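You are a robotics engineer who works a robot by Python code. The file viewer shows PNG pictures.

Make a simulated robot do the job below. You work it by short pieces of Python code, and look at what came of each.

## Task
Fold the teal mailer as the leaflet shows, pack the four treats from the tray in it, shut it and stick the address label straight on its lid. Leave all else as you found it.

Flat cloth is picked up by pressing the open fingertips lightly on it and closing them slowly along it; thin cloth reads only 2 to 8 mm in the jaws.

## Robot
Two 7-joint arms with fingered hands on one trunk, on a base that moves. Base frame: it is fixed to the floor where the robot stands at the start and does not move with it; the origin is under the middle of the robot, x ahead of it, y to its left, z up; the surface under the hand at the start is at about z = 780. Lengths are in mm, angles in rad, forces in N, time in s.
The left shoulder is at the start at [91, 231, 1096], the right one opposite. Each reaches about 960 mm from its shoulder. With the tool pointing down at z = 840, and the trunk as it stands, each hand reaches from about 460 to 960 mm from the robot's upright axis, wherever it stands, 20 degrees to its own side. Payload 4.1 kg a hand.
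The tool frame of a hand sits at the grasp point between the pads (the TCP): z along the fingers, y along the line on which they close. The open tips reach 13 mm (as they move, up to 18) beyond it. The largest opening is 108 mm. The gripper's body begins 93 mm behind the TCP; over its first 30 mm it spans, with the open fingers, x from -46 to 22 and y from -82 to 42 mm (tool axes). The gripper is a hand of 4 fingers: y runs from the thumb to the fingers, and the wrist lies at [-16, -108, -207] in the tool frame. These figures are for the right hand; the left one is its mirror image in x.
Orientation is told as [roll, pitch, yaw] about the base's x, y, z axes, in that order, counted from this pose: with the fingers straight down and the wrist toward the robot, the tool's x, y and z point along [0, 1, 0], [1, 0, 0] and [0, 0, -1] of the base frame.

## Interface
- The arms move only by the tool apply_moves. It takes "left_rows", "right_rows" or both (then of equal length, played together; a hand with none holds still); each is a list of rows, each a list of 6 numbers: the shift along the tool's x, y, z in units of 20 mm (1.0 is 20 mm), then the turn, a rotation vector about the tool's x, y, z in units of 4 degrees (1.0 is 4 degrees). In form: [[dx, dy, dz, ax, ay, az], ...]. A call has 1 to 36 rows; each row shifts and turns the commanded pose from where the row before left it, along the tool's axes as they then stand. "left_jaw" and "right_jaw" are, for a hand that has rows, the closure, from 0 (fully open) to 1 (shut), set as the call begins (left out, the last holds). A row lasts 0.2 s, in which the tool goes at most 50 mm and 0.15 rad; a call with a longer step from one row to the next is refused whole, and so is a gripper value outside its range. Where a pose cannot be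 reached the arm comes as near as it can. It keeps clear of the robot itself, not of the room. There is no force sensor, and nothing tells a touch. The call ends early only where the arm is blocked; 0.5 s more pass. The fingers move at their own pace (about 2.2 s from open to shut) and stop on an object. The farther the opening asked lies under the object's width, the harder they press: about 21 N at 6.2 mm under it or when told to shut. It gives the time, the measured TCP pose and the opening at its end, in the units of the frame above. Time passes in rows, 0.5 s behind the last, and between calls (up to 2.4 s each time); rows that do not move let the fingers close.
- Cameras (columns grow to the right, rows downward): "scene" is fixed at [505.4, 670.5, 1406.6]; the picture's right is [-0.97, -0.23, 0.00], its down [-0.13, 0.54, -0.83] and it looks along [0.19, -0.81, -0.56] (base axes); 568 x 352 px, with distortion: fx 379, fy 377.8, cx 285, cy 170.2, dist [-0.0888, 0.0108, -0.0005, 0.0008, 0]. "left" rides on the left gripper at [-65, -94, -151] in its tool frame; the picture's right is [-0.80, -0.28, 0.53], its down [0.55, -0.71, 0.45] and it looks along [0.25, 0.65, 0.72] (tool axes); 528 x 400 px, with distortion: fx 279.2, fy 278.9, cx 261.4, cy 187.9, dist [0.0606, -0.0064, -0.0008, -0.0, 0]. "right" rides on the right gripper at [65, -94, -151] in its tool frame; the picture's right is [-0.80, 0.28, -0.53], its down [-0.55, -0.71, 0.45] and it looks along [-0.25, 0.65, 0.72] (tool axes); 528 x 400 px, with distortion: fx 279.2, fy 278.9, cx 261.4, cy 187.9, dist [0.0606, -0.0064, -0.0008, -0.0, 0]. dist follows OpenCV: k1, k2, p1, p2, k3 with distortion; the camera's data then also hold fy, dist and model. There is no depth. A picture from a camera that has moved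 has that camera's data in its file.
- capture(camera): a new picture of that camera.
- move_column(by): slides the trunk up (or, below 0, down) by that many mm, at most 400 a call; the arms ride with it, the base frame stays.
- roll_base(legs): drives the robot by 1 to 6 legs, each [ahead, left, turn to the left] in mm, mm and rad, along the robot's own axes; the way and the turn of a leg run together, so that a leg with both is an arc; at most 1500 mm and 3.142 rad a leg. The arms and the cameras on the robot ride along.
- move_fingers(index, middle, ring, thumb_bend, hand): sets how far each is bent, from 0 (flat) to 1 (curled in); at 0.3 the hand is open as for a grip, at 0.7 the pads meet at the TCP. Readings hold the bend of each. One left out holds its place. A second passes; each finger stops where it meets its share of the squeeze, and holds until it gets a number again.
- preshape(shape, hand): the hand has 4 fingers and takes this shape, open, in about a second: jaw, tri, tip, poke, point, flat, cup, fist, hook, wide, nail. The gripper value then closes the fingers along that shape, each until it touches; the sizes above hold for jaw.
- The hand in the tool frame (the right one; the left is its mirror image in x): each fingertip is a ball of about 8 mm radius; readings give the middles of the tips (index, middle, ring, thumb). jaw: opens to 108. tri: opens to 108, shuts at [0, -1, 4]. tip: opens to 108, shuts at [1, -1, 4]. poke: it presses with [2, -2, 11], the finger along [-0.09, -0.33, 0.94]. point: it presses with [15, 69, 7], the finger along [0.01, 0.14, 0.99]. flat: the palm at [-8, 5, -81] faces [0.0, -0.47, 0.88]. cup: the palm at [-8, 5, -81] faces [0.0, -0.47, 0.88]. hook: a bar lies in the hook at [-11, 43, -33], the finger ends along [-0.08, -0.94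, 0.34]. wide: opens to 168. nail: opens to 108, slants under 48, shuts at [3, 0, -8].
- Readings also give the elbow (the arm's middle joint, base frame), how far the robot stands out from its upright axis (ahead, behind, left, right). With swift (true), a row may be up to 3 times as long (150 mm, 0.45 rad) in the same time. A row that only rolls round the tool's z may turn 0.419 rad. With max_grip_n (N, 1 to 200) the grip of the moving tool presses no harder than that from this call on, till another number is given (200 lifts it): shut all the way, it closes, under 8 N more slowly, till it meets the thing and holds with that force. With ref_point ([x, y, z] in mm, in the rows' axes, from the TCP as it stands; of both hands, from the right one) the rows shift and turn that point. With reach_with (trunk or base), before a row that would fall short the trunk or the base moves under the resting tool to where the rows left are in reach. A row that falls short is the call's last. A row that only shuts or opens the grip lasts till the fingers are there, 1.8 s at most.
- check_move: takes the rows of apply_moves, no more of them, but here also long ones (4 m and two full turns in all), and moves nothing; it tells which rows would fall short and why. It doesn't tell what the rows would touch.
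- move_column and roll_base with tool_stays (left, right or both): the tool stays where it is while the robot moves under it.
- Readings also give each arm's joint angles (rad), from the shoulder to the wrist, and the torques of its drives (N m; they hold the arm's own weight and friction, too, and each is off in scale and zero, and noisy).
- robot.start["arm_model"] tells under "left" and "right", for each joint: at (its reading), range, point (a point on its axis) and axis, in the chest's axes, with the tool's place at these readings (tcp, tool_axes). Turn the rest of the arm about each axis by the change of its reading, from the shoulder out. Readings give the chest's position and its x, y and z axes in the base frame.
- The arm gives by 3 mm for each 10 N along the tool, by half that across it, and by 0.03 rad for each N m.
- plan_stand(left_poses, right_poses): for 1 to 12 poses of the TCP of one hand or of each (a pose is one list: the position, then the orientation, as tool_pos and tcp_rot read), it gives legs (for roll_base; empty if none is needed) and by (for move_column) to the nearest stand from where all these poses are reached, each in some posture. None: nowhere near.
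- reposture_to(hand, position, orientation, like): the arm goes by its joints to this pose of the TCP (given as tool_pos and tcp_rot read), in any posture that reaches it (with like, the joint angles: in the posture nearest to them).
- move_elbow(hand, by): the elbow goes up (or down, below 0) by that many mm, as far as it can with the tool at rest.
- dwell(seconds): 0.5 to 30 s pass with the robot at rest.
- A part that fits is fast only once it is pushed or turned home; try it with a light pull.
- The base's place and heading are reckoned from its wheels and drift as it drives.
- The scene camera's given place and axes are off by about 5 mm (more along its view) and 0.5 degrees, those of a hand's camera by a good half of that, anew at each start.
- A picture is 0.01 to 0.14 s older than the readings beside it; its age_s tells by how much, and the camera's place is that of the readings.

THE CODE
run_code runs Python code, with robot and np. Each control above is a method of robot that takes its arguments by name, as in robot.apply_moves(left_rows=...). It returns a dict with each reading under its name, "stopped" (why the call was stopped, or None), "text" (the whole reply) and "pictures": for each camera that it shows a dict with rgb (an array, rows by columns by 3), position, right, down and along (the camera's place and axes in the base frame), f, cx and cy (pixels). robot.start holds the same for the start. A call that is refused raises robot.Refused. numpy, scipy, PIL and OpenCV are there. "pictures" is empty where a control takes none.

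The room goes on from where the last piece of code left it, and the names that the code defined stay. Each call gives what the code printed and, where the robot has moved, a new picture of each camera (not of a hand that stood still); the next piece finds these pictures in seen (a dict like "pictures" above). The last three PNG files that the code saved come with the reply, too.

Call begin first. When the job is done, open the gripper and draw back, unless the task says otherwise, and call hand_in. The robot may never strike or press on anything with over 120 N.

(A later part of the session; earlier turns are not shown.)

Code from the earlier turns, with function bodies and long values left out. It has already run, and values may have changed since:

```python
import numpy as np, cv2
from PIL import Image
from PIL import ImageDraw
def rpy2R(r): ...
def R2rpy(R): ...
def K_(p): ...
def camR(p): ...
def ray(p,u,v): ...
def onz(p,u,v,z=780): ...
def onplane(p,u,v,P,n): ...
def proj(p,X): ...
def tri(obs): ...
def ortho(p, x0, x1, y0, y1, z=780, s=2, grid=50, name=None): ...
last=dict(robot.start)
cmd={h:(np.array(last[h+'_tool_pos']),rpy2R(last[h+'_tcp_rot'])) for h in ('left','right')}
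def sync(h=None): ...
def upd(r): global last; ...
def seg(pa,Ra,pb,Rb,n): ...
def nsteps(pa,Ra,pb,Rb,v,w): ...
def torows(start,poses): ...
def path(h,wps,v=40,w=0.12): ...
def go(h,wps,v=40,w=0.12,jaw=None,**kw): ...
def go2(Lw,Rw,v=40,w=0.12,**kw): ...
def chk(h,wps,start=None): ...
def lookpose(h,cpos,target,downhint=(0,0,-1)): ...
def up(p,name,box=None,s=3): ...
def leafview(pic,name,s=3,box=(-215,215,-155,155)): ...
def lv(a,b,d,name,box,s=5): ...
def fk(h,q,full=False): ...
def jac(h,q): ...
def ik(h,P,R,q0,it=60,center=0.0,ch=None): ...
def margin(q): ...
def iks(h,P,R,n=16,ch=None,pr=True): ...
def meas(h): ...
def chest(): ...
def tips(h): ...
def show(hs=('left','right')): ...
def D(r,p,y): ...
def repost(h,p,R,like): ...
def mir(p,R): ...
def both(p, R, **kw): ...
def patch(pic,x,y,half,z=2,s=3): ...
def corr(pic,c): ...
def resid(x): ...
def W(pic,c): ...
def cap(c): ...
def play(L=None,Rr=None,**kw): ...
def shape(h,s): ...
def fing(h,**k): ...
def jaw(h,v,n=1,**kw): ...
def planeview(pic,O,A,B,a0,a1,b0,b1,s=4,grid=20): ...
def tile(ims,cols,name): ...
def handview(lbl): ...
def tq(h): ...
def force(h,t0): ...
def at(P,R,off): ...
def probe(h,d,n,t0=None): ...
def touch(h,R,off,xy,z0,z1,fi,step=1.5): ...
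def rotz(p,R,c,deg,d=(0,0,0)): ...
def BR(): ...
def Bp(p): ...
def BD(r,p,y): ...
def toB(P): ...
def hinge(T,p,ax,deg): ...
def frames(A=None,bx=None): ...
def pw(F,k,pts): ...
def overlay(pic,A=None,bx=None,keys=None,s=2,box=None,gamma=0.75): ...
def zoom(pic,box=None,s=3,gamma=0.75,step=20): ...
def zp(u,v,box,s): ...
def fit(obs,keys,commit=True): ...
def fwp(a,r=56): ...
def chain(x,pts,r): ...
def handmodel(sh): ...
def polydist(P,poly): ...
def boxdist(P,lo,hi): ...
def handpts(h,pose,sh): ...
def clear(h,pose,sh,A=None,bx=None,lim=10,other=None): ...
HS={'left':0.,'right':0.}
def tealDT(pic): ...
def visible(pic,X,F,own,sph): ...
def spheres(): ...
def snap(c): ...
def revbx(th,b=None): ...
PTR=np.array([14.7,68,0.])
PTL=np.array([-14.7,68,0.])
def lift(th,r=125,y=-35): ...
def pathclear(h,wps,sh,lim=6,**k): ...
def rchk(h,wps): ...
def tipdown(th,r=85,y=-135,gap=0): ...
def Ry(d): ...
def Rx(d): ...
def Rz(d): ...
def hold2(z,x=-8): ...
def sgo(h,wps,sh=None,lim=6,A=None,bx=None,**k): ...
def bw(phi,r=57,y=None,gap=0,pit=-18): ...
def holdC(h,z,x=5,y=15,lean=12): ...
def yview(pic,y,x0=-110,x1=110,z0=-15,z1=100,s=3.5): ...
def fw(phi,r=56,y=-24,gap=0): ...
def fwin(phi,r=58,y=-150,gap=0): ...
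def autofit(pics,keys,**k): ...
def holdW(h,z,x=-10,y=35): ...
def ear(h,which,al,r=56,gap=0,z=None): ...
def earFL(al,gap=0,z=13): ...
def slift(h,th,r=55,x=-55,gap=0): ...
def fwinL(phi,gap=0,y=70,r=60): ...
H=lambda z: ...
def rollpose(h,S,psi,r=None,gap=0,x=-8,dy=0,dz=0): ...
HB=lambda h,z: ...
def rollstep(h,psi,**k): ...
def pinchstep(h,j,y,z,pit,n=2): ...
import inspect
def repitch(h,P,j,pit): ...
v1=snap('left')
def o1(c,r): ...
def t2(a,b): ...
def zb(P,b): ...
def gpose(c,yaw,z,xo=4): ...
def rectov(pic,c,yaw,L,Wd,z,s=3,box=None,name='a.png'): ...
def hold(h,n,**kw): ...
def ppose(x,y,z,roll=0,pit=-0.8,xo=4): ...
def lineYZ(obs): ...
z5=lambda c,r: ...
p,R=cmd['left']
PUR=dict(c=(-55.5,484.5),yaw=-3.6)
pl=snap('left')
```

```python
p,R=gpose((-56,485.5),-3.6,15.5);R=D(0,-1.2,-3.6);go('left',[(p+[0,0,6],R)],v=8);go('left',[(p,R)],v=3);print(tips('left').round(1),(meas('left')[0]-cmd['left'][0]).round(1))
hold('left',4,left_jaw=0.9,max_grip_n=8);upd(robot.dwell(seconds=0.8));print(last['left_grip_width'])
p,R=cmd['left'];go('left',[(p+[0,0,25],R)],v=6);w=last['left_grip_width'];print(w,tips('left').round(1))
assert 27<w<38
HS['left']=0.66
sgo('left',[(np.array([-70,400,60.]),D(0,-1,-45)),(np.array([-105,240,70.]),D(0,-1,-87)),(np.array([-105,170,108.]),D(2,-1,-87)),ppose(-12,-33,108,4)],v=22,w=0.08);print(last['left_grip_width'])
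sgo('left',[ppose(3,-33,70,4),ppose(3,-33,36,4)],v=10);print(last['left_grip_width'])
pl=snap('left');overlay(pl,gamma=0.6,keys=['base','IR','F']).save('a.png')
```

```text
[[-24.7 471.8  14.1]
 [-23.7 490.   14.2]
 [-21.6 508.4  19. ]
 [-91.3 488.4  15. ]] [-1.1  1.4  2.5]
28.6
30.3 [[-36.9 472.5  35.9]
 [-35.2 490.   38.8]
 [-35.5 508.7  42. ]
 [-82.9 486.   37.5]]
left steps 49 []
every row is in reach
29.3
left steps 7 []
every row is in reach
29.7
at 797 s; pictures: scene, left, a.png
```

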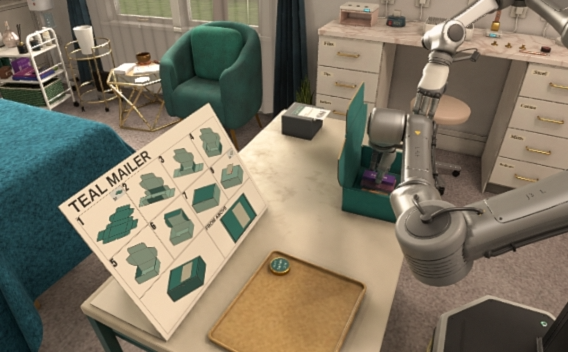

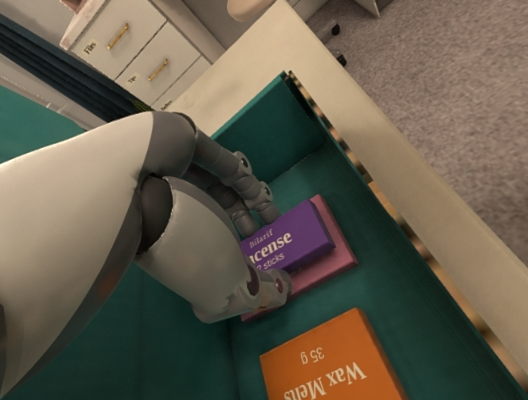

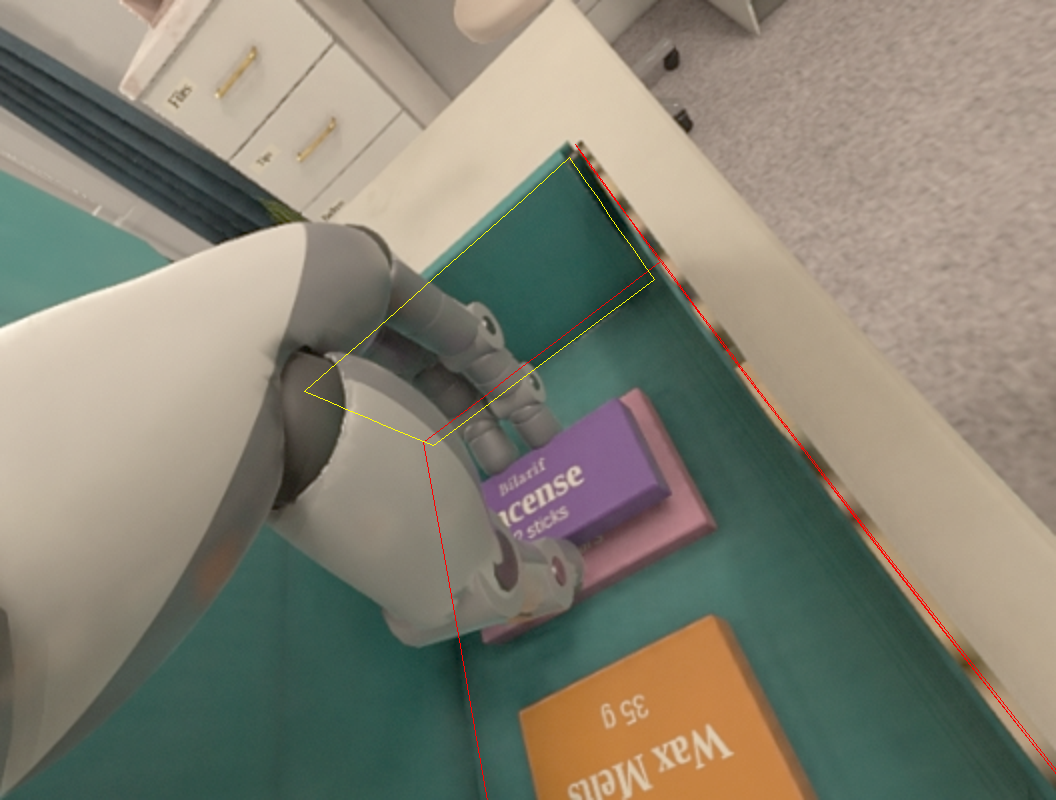

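```python
go('left',[ppose(3,-34,24.5,3)],v=3);print((meas('left')[0]-cmd['left'][0]).round(1))
hold('left',3,left_jaw=0.57);upd(robot.dwell(seconds=0.7));HS['left']=0.57;print(last['left_grip_width'])
sgo('left',[ppose(2,-33,45,4),ppose(-10,-25,108,4)],v=12)
pl=snap('left');overlay(pl,gamma=0.6,keys=['base','IR','F']).save('a.png')
sgo('left',[(np.array([-105,170,112.]),D(2,-1,-87)),(np.array([-70,330,100.]),D(0,5,-45)),(np.array([50,420,65.]),D(0,18,-10))],v=35)
v7=snap('left');ortho(v7,-60,110,280,440,z=14,s=5,grid=25,name='b.png');print(v7['position'].round())
```

```text
[ 3.6 -1.4  2.3]
43.8
left steps 8 []
every row is in reach
left steps 45 []
every row is in reach
[ -4. 364. 237.]
at 808 s; pictures: scene, left, a.png, b.png
```

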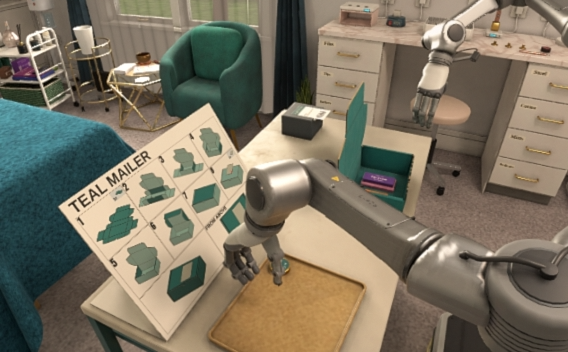

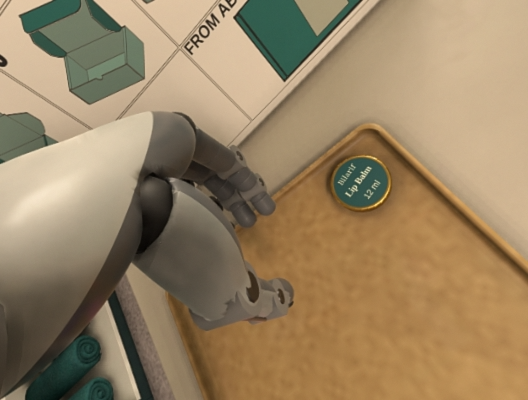

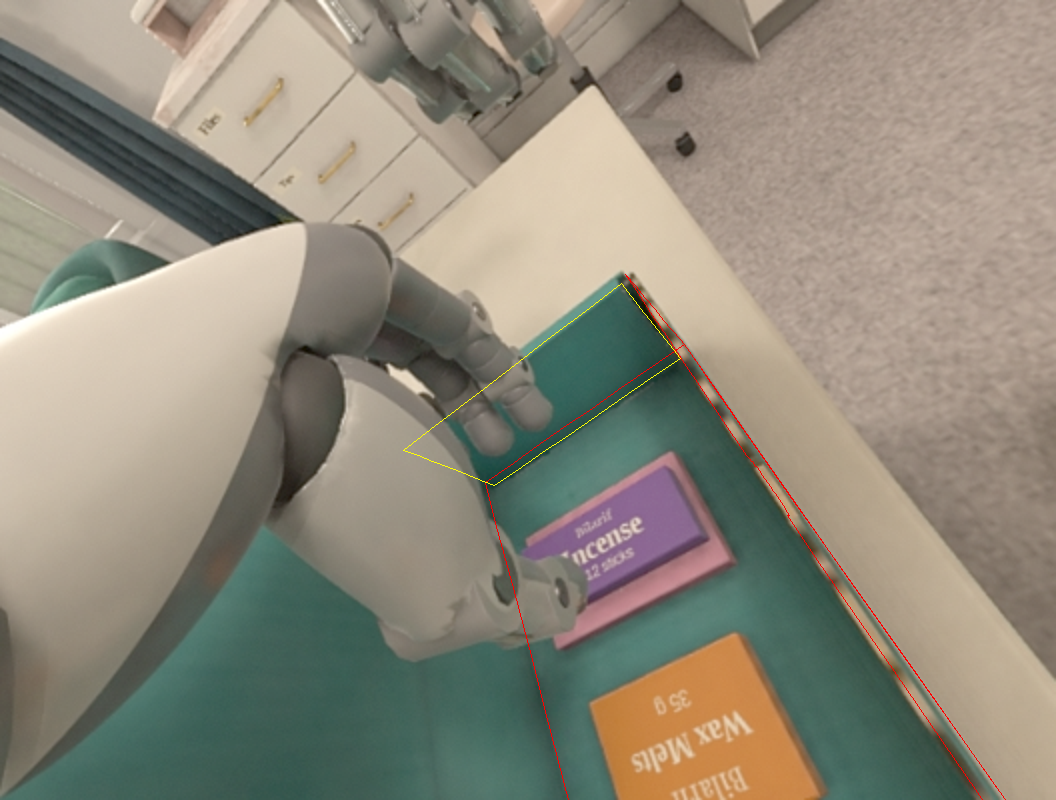

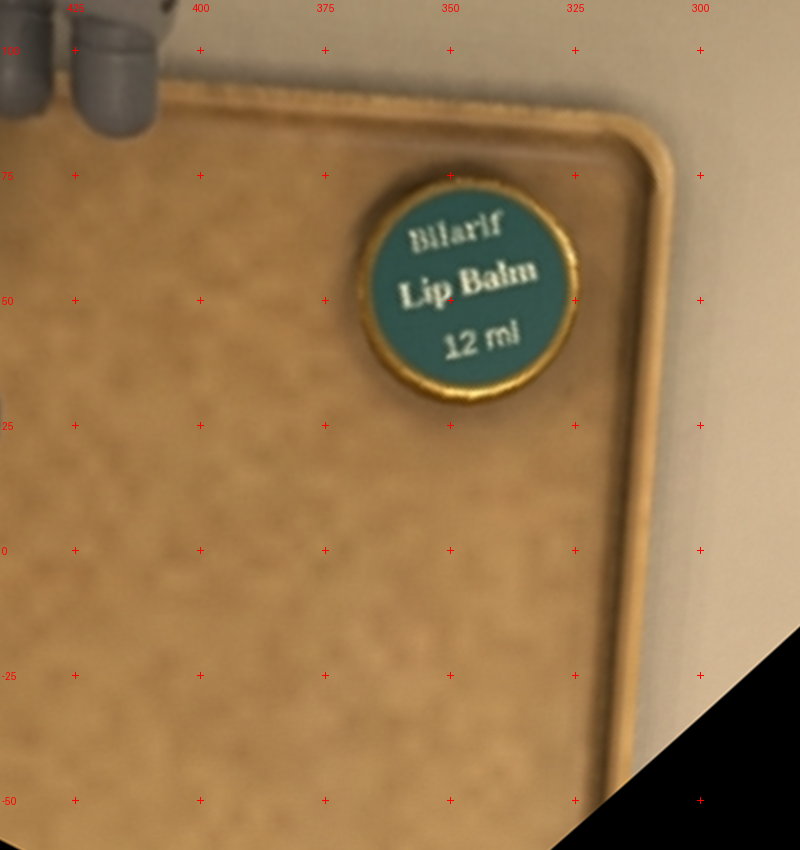

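```python
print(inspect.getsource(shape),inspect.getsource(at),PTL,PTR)
go('left',[(np.array([20,380,70.]),D(0,0,-45))],v=25)
shape('left','point');upd(robot.dwell(seconds=0.8));HS['left']='point'
p,R=meas('left');print(((tips('left')-p)@R).round(1))
R=D(0,0,-45);it=(tips('left')[0]-p)@meas('left')[1]
sgo('left',[at([73.3,322,34],R,it)],v=15);print(tips('left').round(1))
pl=snap('left');im=zoom(pl,(180,100,400,300),5);d=ImageDraw.Draw(im)
a=np.linspace(0,2*np.pi,40)
for c,r,z,col in (((52,346.5),22,15,(255,255,255)),(tips('left')[0][:2],8,12,(255,0,0))):
    d.line([tuple(q) for q in (proj(pl,np.c_[c[0]+r*np.cos(a),c[1]+r*np.sin(a),np.full(40,z)])+.5-[180,100])*5],fill=col)
im.save('a.png')
```

```text
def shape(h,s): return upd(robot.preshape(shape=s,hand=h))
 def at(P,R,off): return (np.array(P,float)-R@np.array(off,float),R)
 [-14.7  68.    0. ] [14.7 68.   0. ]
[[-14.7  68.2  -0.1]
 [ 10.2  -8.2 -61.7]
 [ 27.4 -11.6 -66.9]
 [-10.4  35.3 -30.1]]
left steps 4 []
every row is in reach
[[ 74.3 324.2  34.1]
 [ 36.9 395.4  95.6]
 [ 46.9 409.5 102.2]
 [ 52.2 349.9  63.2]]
at 814 s; pictures: scene, left, a.png
```

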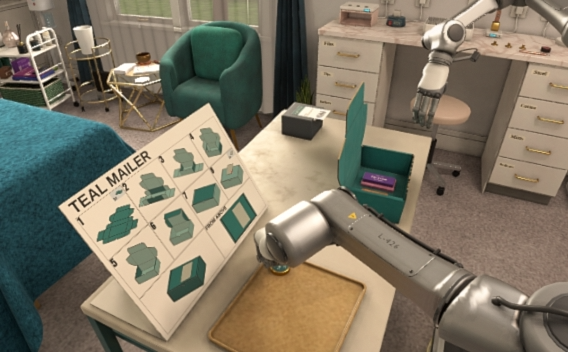

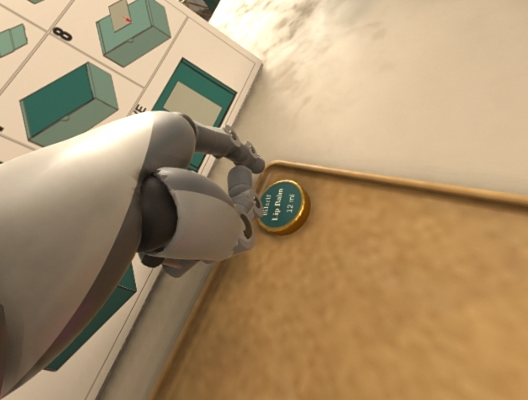

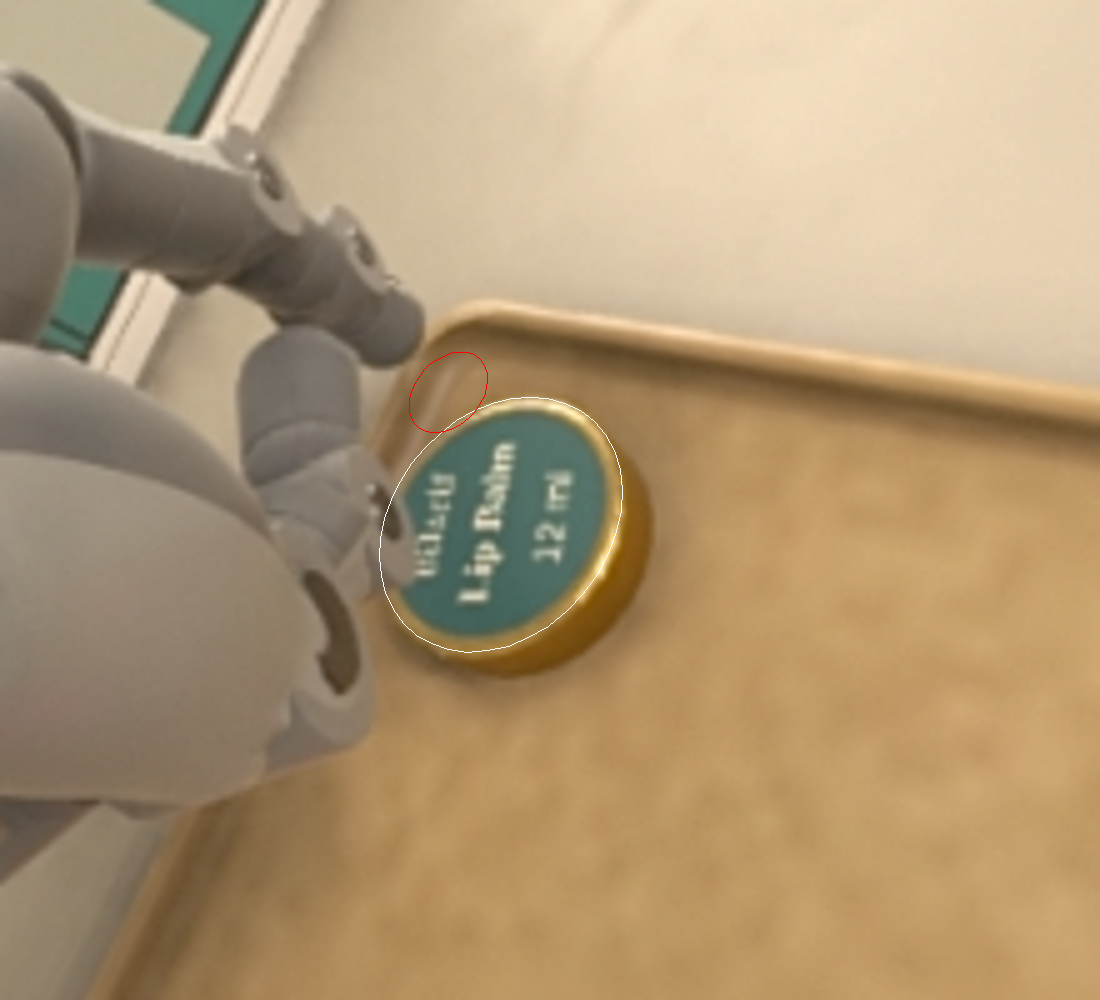

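```python
R=D(0,0,-45)
go('left',[at([71.5,320,22],R,it)],v=5);print(tips('left')[0].round(1))
go('left',[at([71.5,320,14.5],R,it)],v=3);print(tips('left')[0].round(1),(meas('left')[0]-cmd['left'][0]).round(1))
go('left',[at([60,333,14.],R,it)],v=3);print(tips('left')[0].round(1),(meas('left')[0]-cmd['left'][0]).round(1))
pl=snap('left');ortho(pl,-40,110,280,440,z=14,s=5,grid=25,name='b.png')
```

```text
[ 71.3 322.2  22.4]
[ 71.6 323.3  14.7] [-0.6  2.9 -0. ]
[ 61.5 334.7  13.6] [ 0.8  1.2 -0.6]
at 817 s; pictures: scene, left, b.png
```

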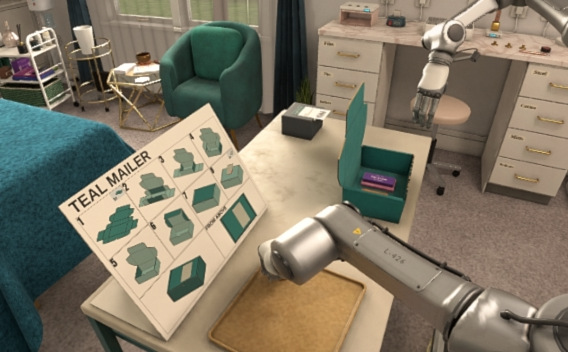

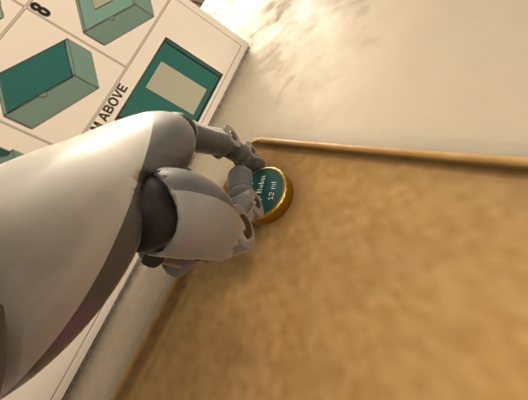

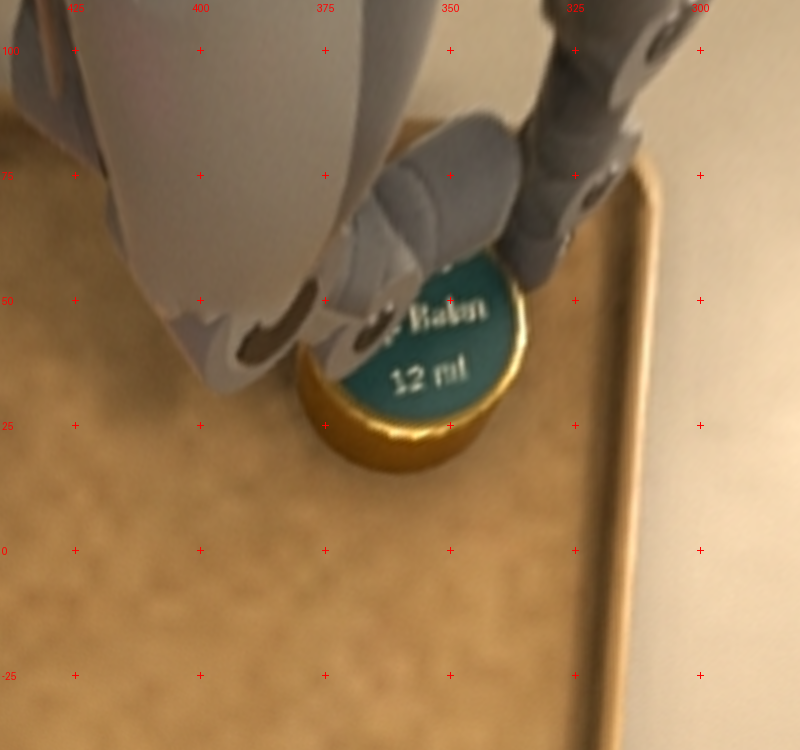

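```python
go('left',[at([35,364,14.],R,it)],v=4);print(tips('left')[0].round(1),(meas('left')[0]-cmd['left'][0]).round(1))
go('left',[at([38,361,16.],R,it),at([38,361,60.],R,it)],v=10)
go('left',[(np.array([20,410,65.]),D(0,8,-45))],v=20)
shape('left','jaw');jaw('left',0.42);upd(robot.dwell(seconds=1.0));HS['left']=0.42
v7=snap('left');ortho(v7,-60,110,280,440,z=14,s=5,grid=25,name='b.png');print(v7['position'].round())
```

```text
[ 36.6 365.7  15.9] [0.9 1.3 1.5]
[-79. 414. 227.]
at 825 s; pictures: scene, left, b.png
```

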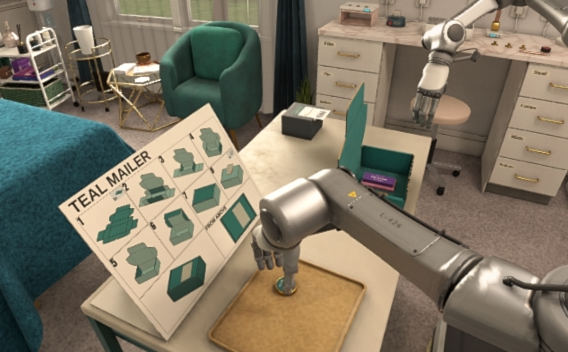

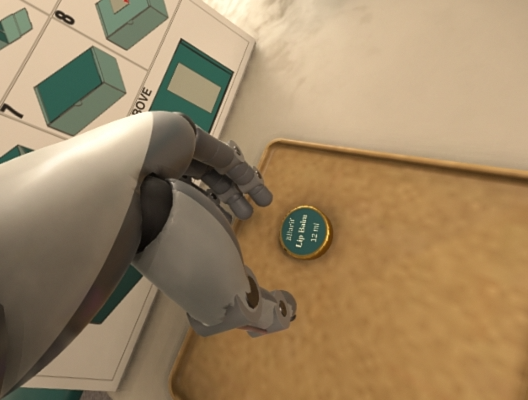

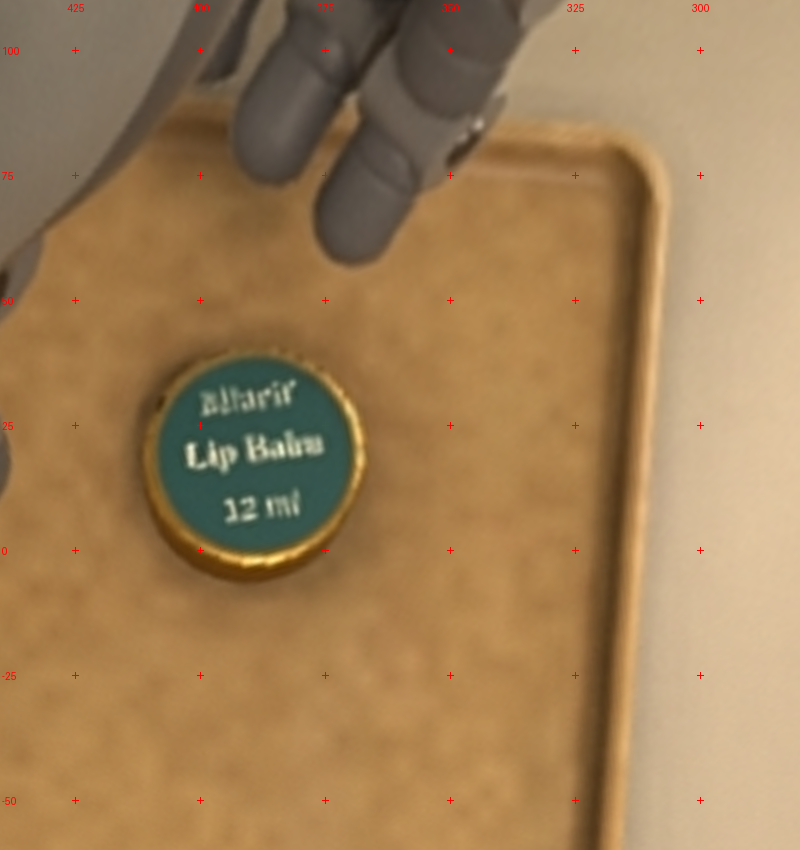

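```python
shape('left','tri');jaw('left',0.42);upd(robot.dwell(seconds=0.8))
TN=(18.5,389)
p,R=gpose(TN,-45,30,xo=0.5);R=D(0,-1.2,-45);sgo('left',[(p+[0,0,15],R),(p,R)],v=12);print(tips('left').round(1),last['left_grip_width'])
pl=snap('left');im=zoom(pl,(180,120,400,340),4);d=ImageDraw.Draw(im)
d.line([tuple(q) for q in (proj(pl,np.c_[TN[0]+22*np.cos(a),TN[1]+22*np.sin(a),np.full(40,14.5)])+.5-[180,120])*4],fill=(255,255,255));im.save('a.png')
```

```text
left steps 5 [(4, 'thumb/tray:0 index/tray:1 middle/tray:1 ring/tray:5')]
every row is in reach
[[ 37.3 356.3  26.6]
 [ 50.6 369.7  27.2]
 [ 28.7 415.2  88.9]
 [ -9.4 420.3  25.9]] 62.8
at 830 s; pictures: scene, left, a.png
```

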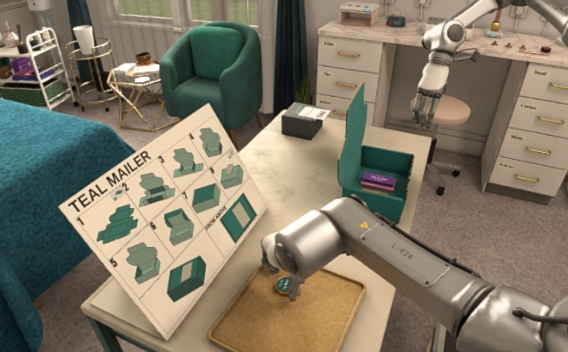

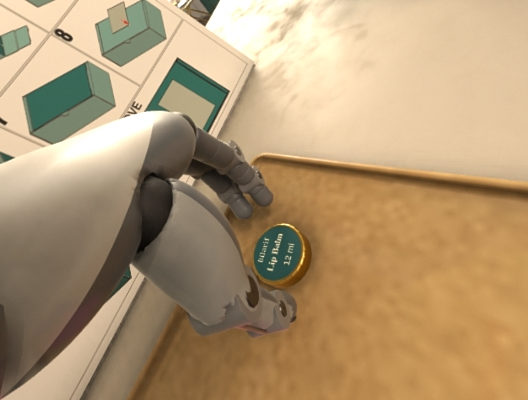

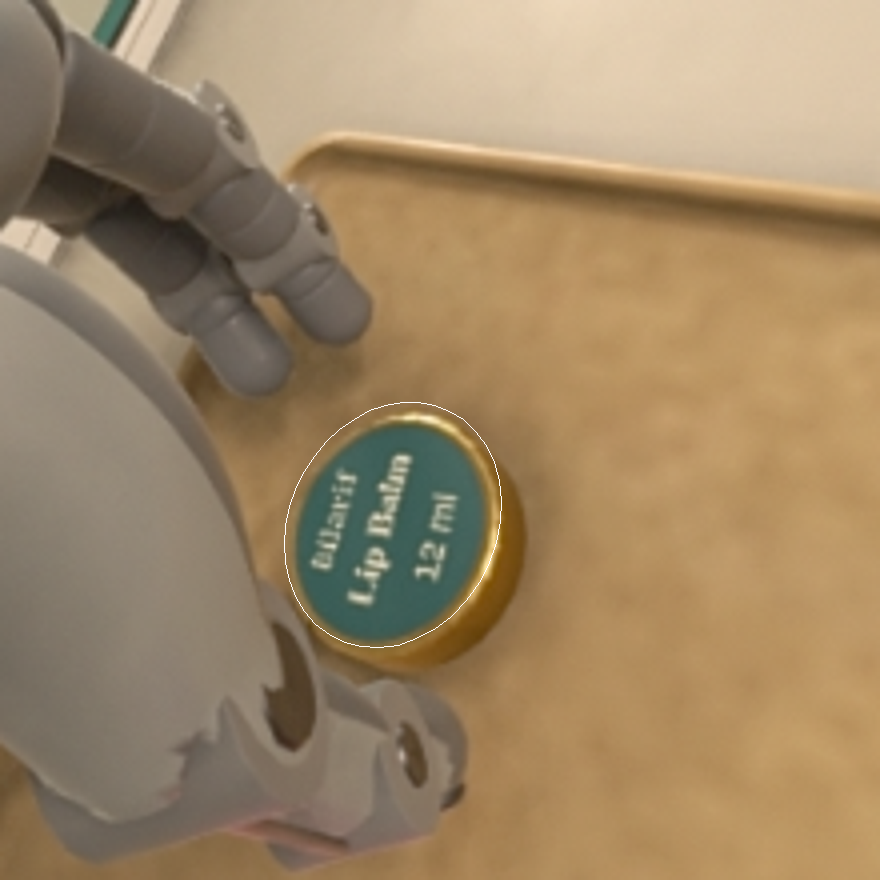

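```python
p,R=cmd['left'];go('left',[(np.array([p[0]-1,p[1]+0.5,15.8]),R)],v=4);print(tips('left').round(1),(meas('left')[0]-cmd['left'][0]).round(1))
hold('left',4,left_jaw=0.85,max_grip_n=7);upd(robot.dwell(seconds=1.2));print(last['left_grip_width'])
p,R=cmd['left'];go('left',[(p+[0,0,25],R)],v=6);w=last['left_grip_width'];print(w,tips('left').round(1))
pl=snap('left');zoom(pl,(180,120,400,340),4).save('a.png')
```

```text
[[ 38.  356.4  12.1]
 [ 51.3 369.8  12.8]
 [ 29.2 415.1  74.4]
 [ -8.9 420.2  11.4]] [-0.7  1.  -0.2]
36.8
36.8 [[ 25.1 366.7  37.7]
 [ 39.4 380.6  38.6]
 [ 29.3 413.8 112.7]
 [ -4.1 412.4  37.4]]
at 835 s; pictures: scene, left, a.png
```

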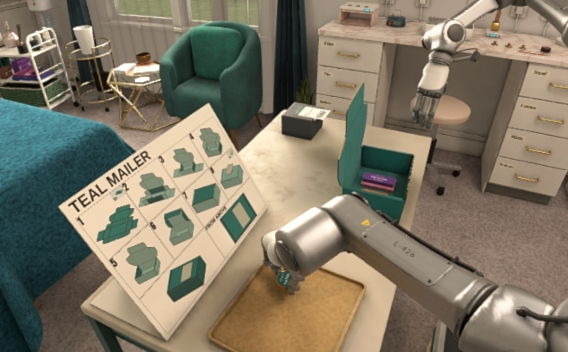

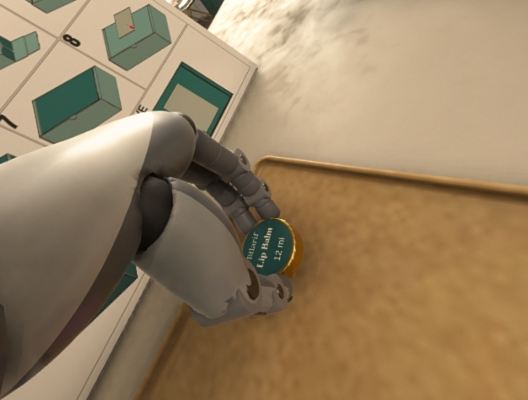

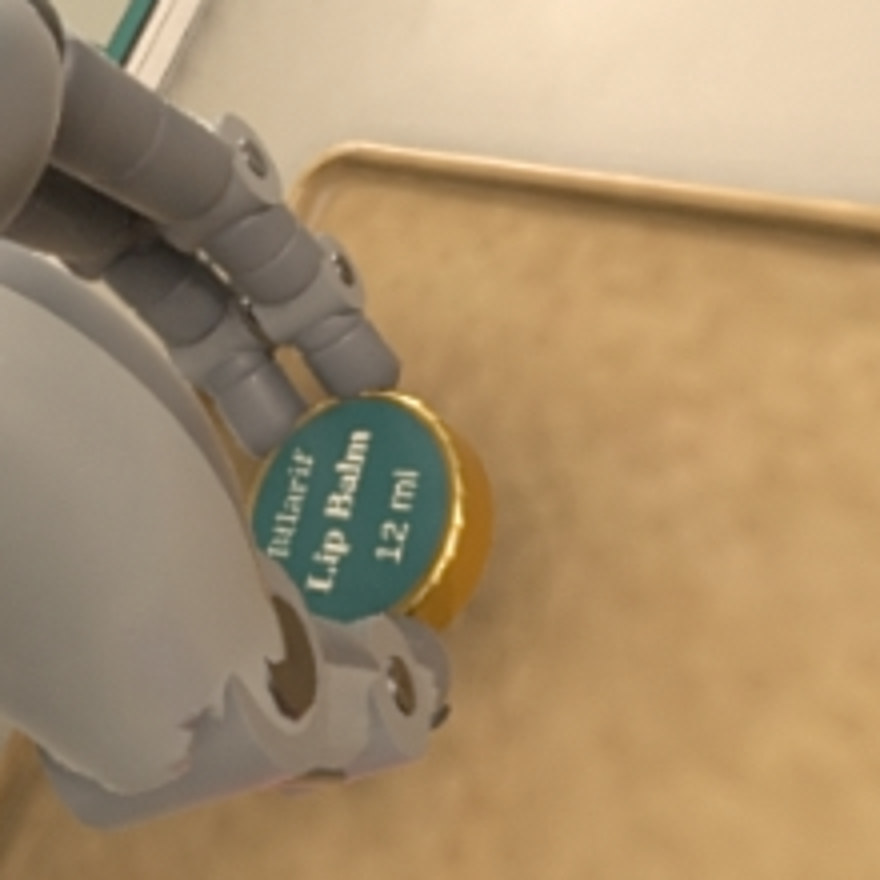

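```python
HS['left']=0.6
sgo('left',[(np.array([-60,300,60.]),D(0,-1,-70)),(np.array([-105,230,75.]),D(0,-1,-87)),(np.array([-105,170,108.]),D(2,-1,-87)),ppose(-10,40,108,4,xo=0.5)],v=22,w=0.08);print(last['left_grip_width'])
sgo('left',[ppose(6,40,70,5,xo=0.5),ppose(6,40,38,5,xo=0.5)],v=10);print(last['left_grip_width'])
pl=snap('left');overlay(pl,gamma=0.6,keys=['base','IR','F']).save('a.png')
```

```text
left steps 36 []
every row is in reach
36.8
left steps 7 []
every row is in reach
36.8
at 843 s; pictures: scene, left, a.png
```

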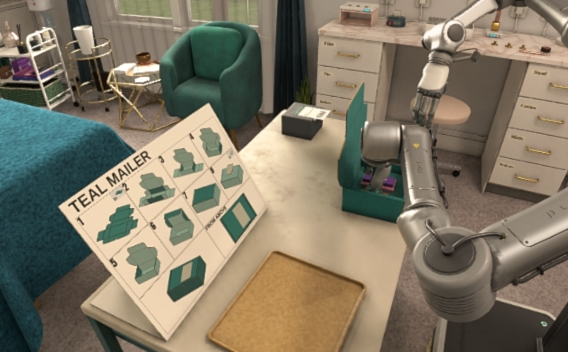

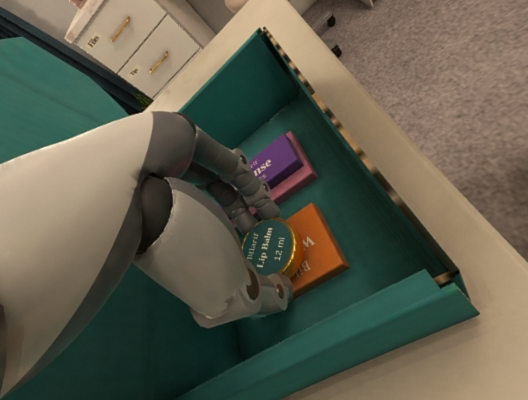

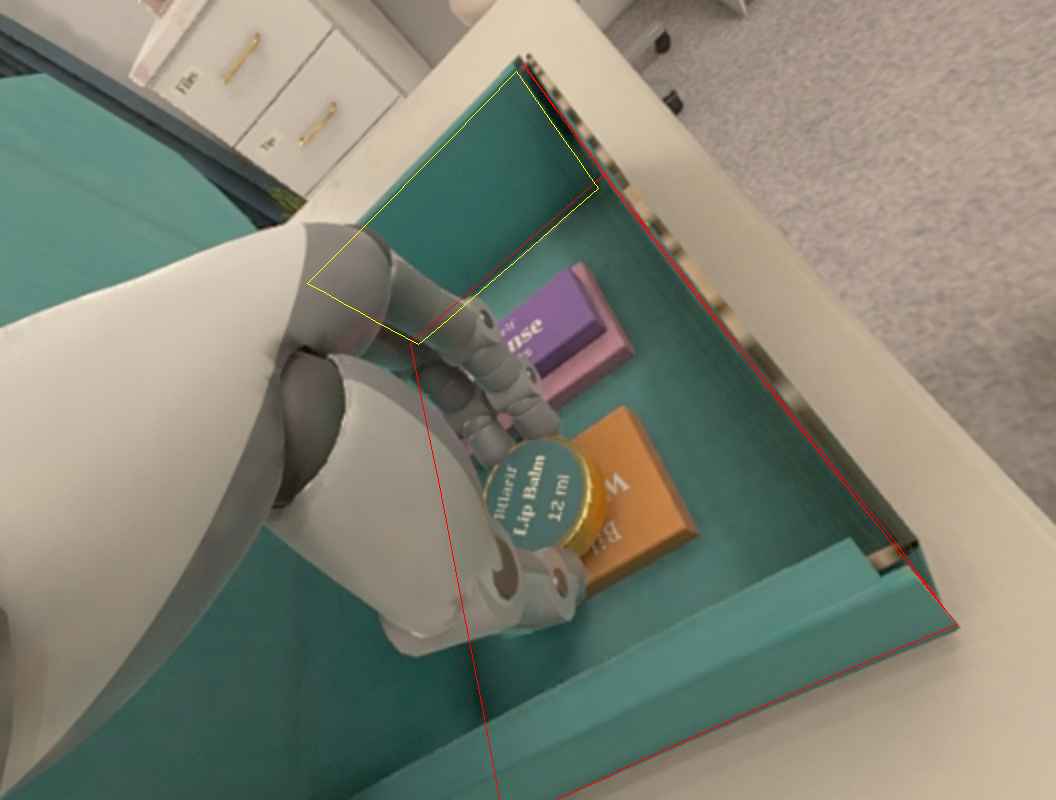

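```python
go('left',[ppose(5,40,27.3,4,xo=0.5)],v=3);print((meas('left')[0]-cmd['left'][0]).round(1))
hold('left',3,left_jaw=0.5);upd(robot.dwell(seconds=0.9));HS['left']=0.5;print(last['left_grip_width'])
sgo('left',[ppose(4,40,48,4,xo=0.5),ppose(-10,38,112,4)],v=12)
pl=snap('left');overlay(pl,gamma=0.6,keys=['base','IR','F']).save('a.png')
sgo('left',[(np.array([-105,170,120.]),D(2,-1,-87)),(np.array([-110,330,150.]),D(0,5,-50)),(np.array([-70,500,150.]),D(0,12,-10))],v=40,w=0.12)
shape('left','jaw');jaw('left',0.3);upd(robot.dwell(seconds=0.6));HS['left']=0.3
v8=snap('left');A_=ortho(v8,-170,110,290,590,z=12,s=3,grid=25);B_=ortho(v1,-170,110,290,590,z=12,s=3,grid=25);Image.blend(A_,B_,0.45).save('b.png')
```

```text
[0.5 0.4 0.1]
53.8
left steps 8 []
every row is in reach
left steps 42 []
every row is in reach
at 857 s; pictures: scene, left, a.png, b.png
```

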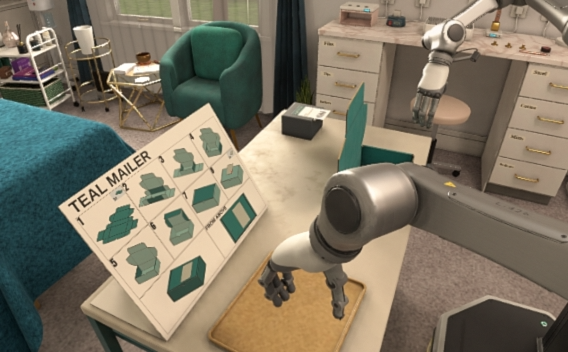

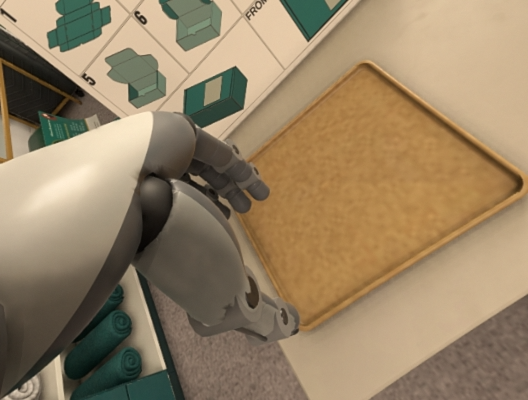

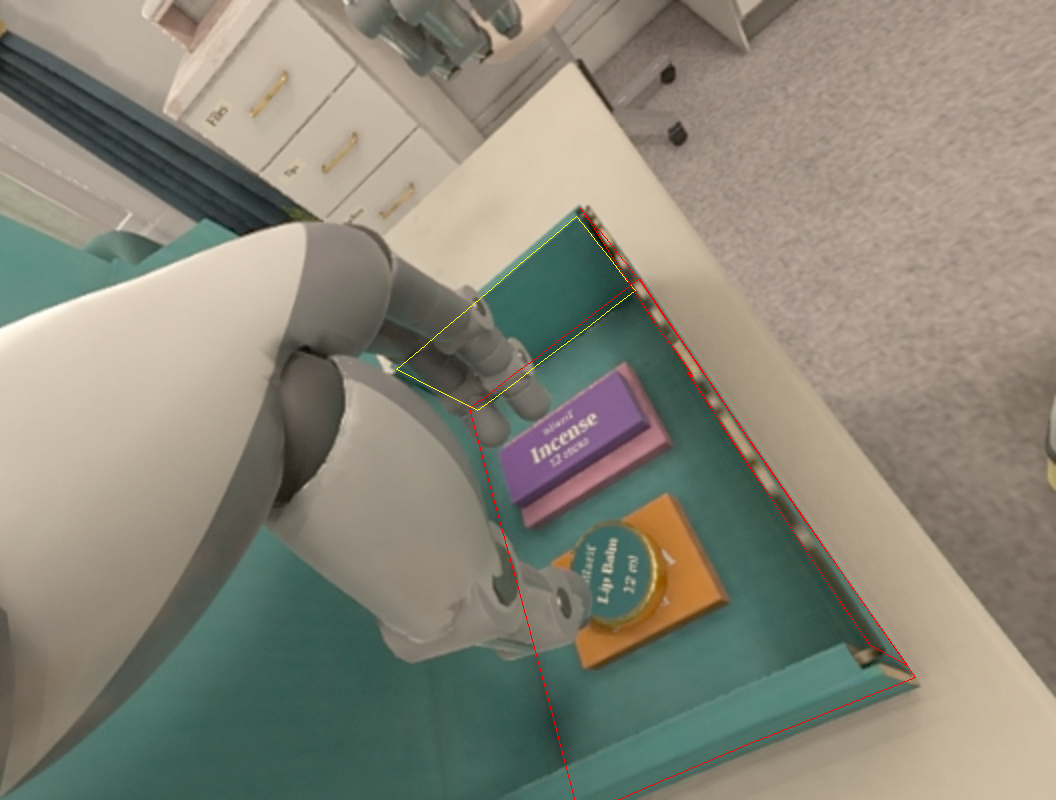

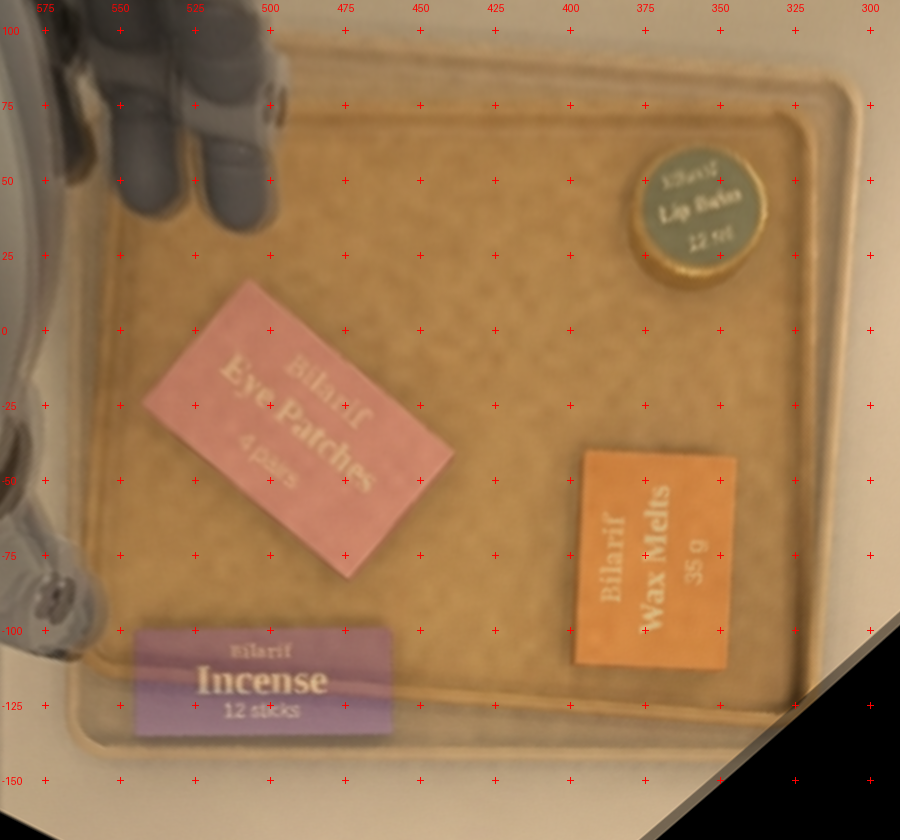

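```python
jaw('left',0.05);HS['left']=0.05
R=D(0,-0.8,-48);c=np.array([-14,434,0.])
sgo('left',[(c+[0,0,40],R)],v=30);go('left',[(c+[0,0,19],R)],v=6)
t0=tq('left');go('left',[(c+[0,0,12.5],R)],v=2);print(force('left',t0).round(1),tips('left').round(1))
go('left',[(c+[-20.5,9.5,12.5],Rz(4.2)@R)],v=2);print(tips('left').round(1))
p,R=cmd['left'];go('left',[(p+[1,0,8],R)],v=3)
sgo('left',[(p+[0,0,40],R),(np.array([-70,500,150.]),D(0,12,-10))],v=30)
v8=snap('left');A_=ortho(v8,-170,110,290,590,z=12,s=3,grid=25);Image.blend(A_,B_,0.45).save('b.png')
```

```text
left steps 12 []
every row is in reach
[-5.4  0.5 10.2] [[ 17.5 388.6  10.3]
 [ 30.4 398.9  13.6]
 [ 46.7 410.5  15.8]
 [-46.7 481.2  10.1]]
[[ -3.7 404.    9.3]
 [ 14.  412.7  12.2]
 [ 28.9 423.8  16.5]
 [-65.6 483.3  11. ]]
left steps 13 [(0, 'index/tray:2 middle/tray:2 thumb/tray:2 ring/tray:6')]
every row is in reach
at 868 s; pictures: scene, left, b.png
```

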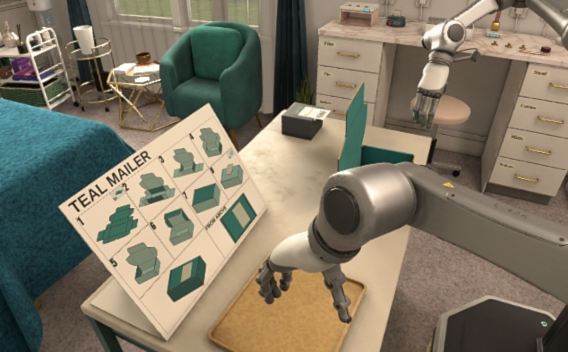

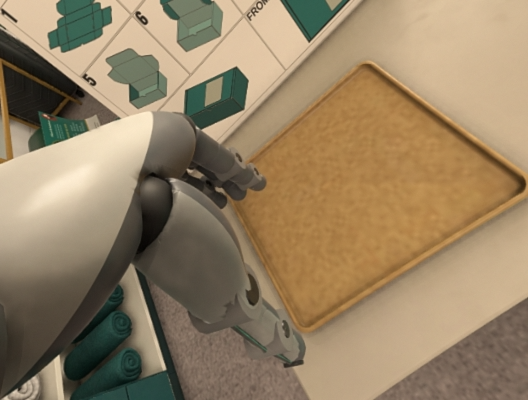

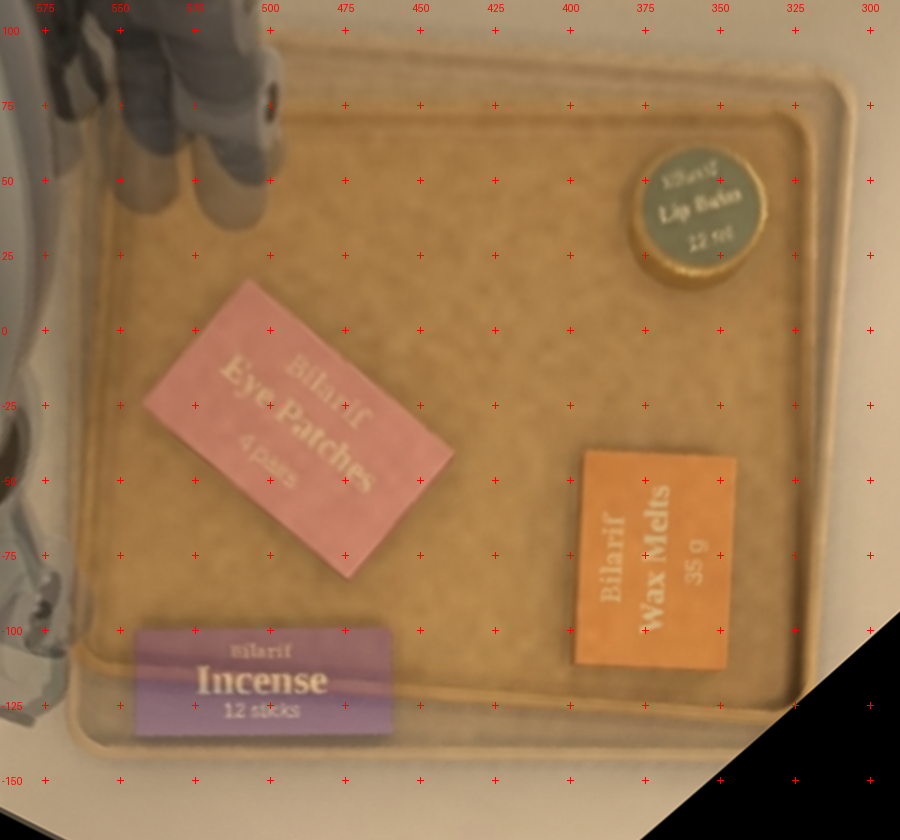

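```python
jaw('left',0.6);HS['left']=0.6
R=D(0,-3,-5)
sgo('left',[(np.array([-70,498,45.]),R)],v=30);upd(robot.dwell(seconds=0.5))
tt=(tips('left')[3]-meas('left')[0])@meas('left')[1];print(tt)
go('left',[at([-98,504,13.5],R,tt)],v=6);print(tips('left').round(1))
go('left',[at([-130.5,505,13.5],R,tt)],v=3);print(tips('left').round(1))
go('left',[at([-124,505,15],R,tt),at([-122,505,50],R,tt)],v=6)
sgo('left',[(np.array([-70,500,150.]),D(0,12,-10))],v=30)
v8=snap('left');A_=ortho(v8,-170,110,290,590,z=12,s=3,grid=25);Image.blend(A_,B_,0.45).save('b.png')
```

```text
left steps 9 []
every row is in reach
[  1.5 -30.4   3.4]
[[ -41.8  488.7   15.8]
 [ -40.7  508.5   15.8]
 [ -37.5  524.7   18.8]
 [-100.2  504.2   13.3]]
[[ -72.1  489.9   16.6]
 [ -71.   509.7   16.7]
 [ -67.8  525.8   19.7]
 [-131.   506.1   14.2]]
left steps 9 []
every row is in reach
at 879 s; pictures: scene, left, b.png
```

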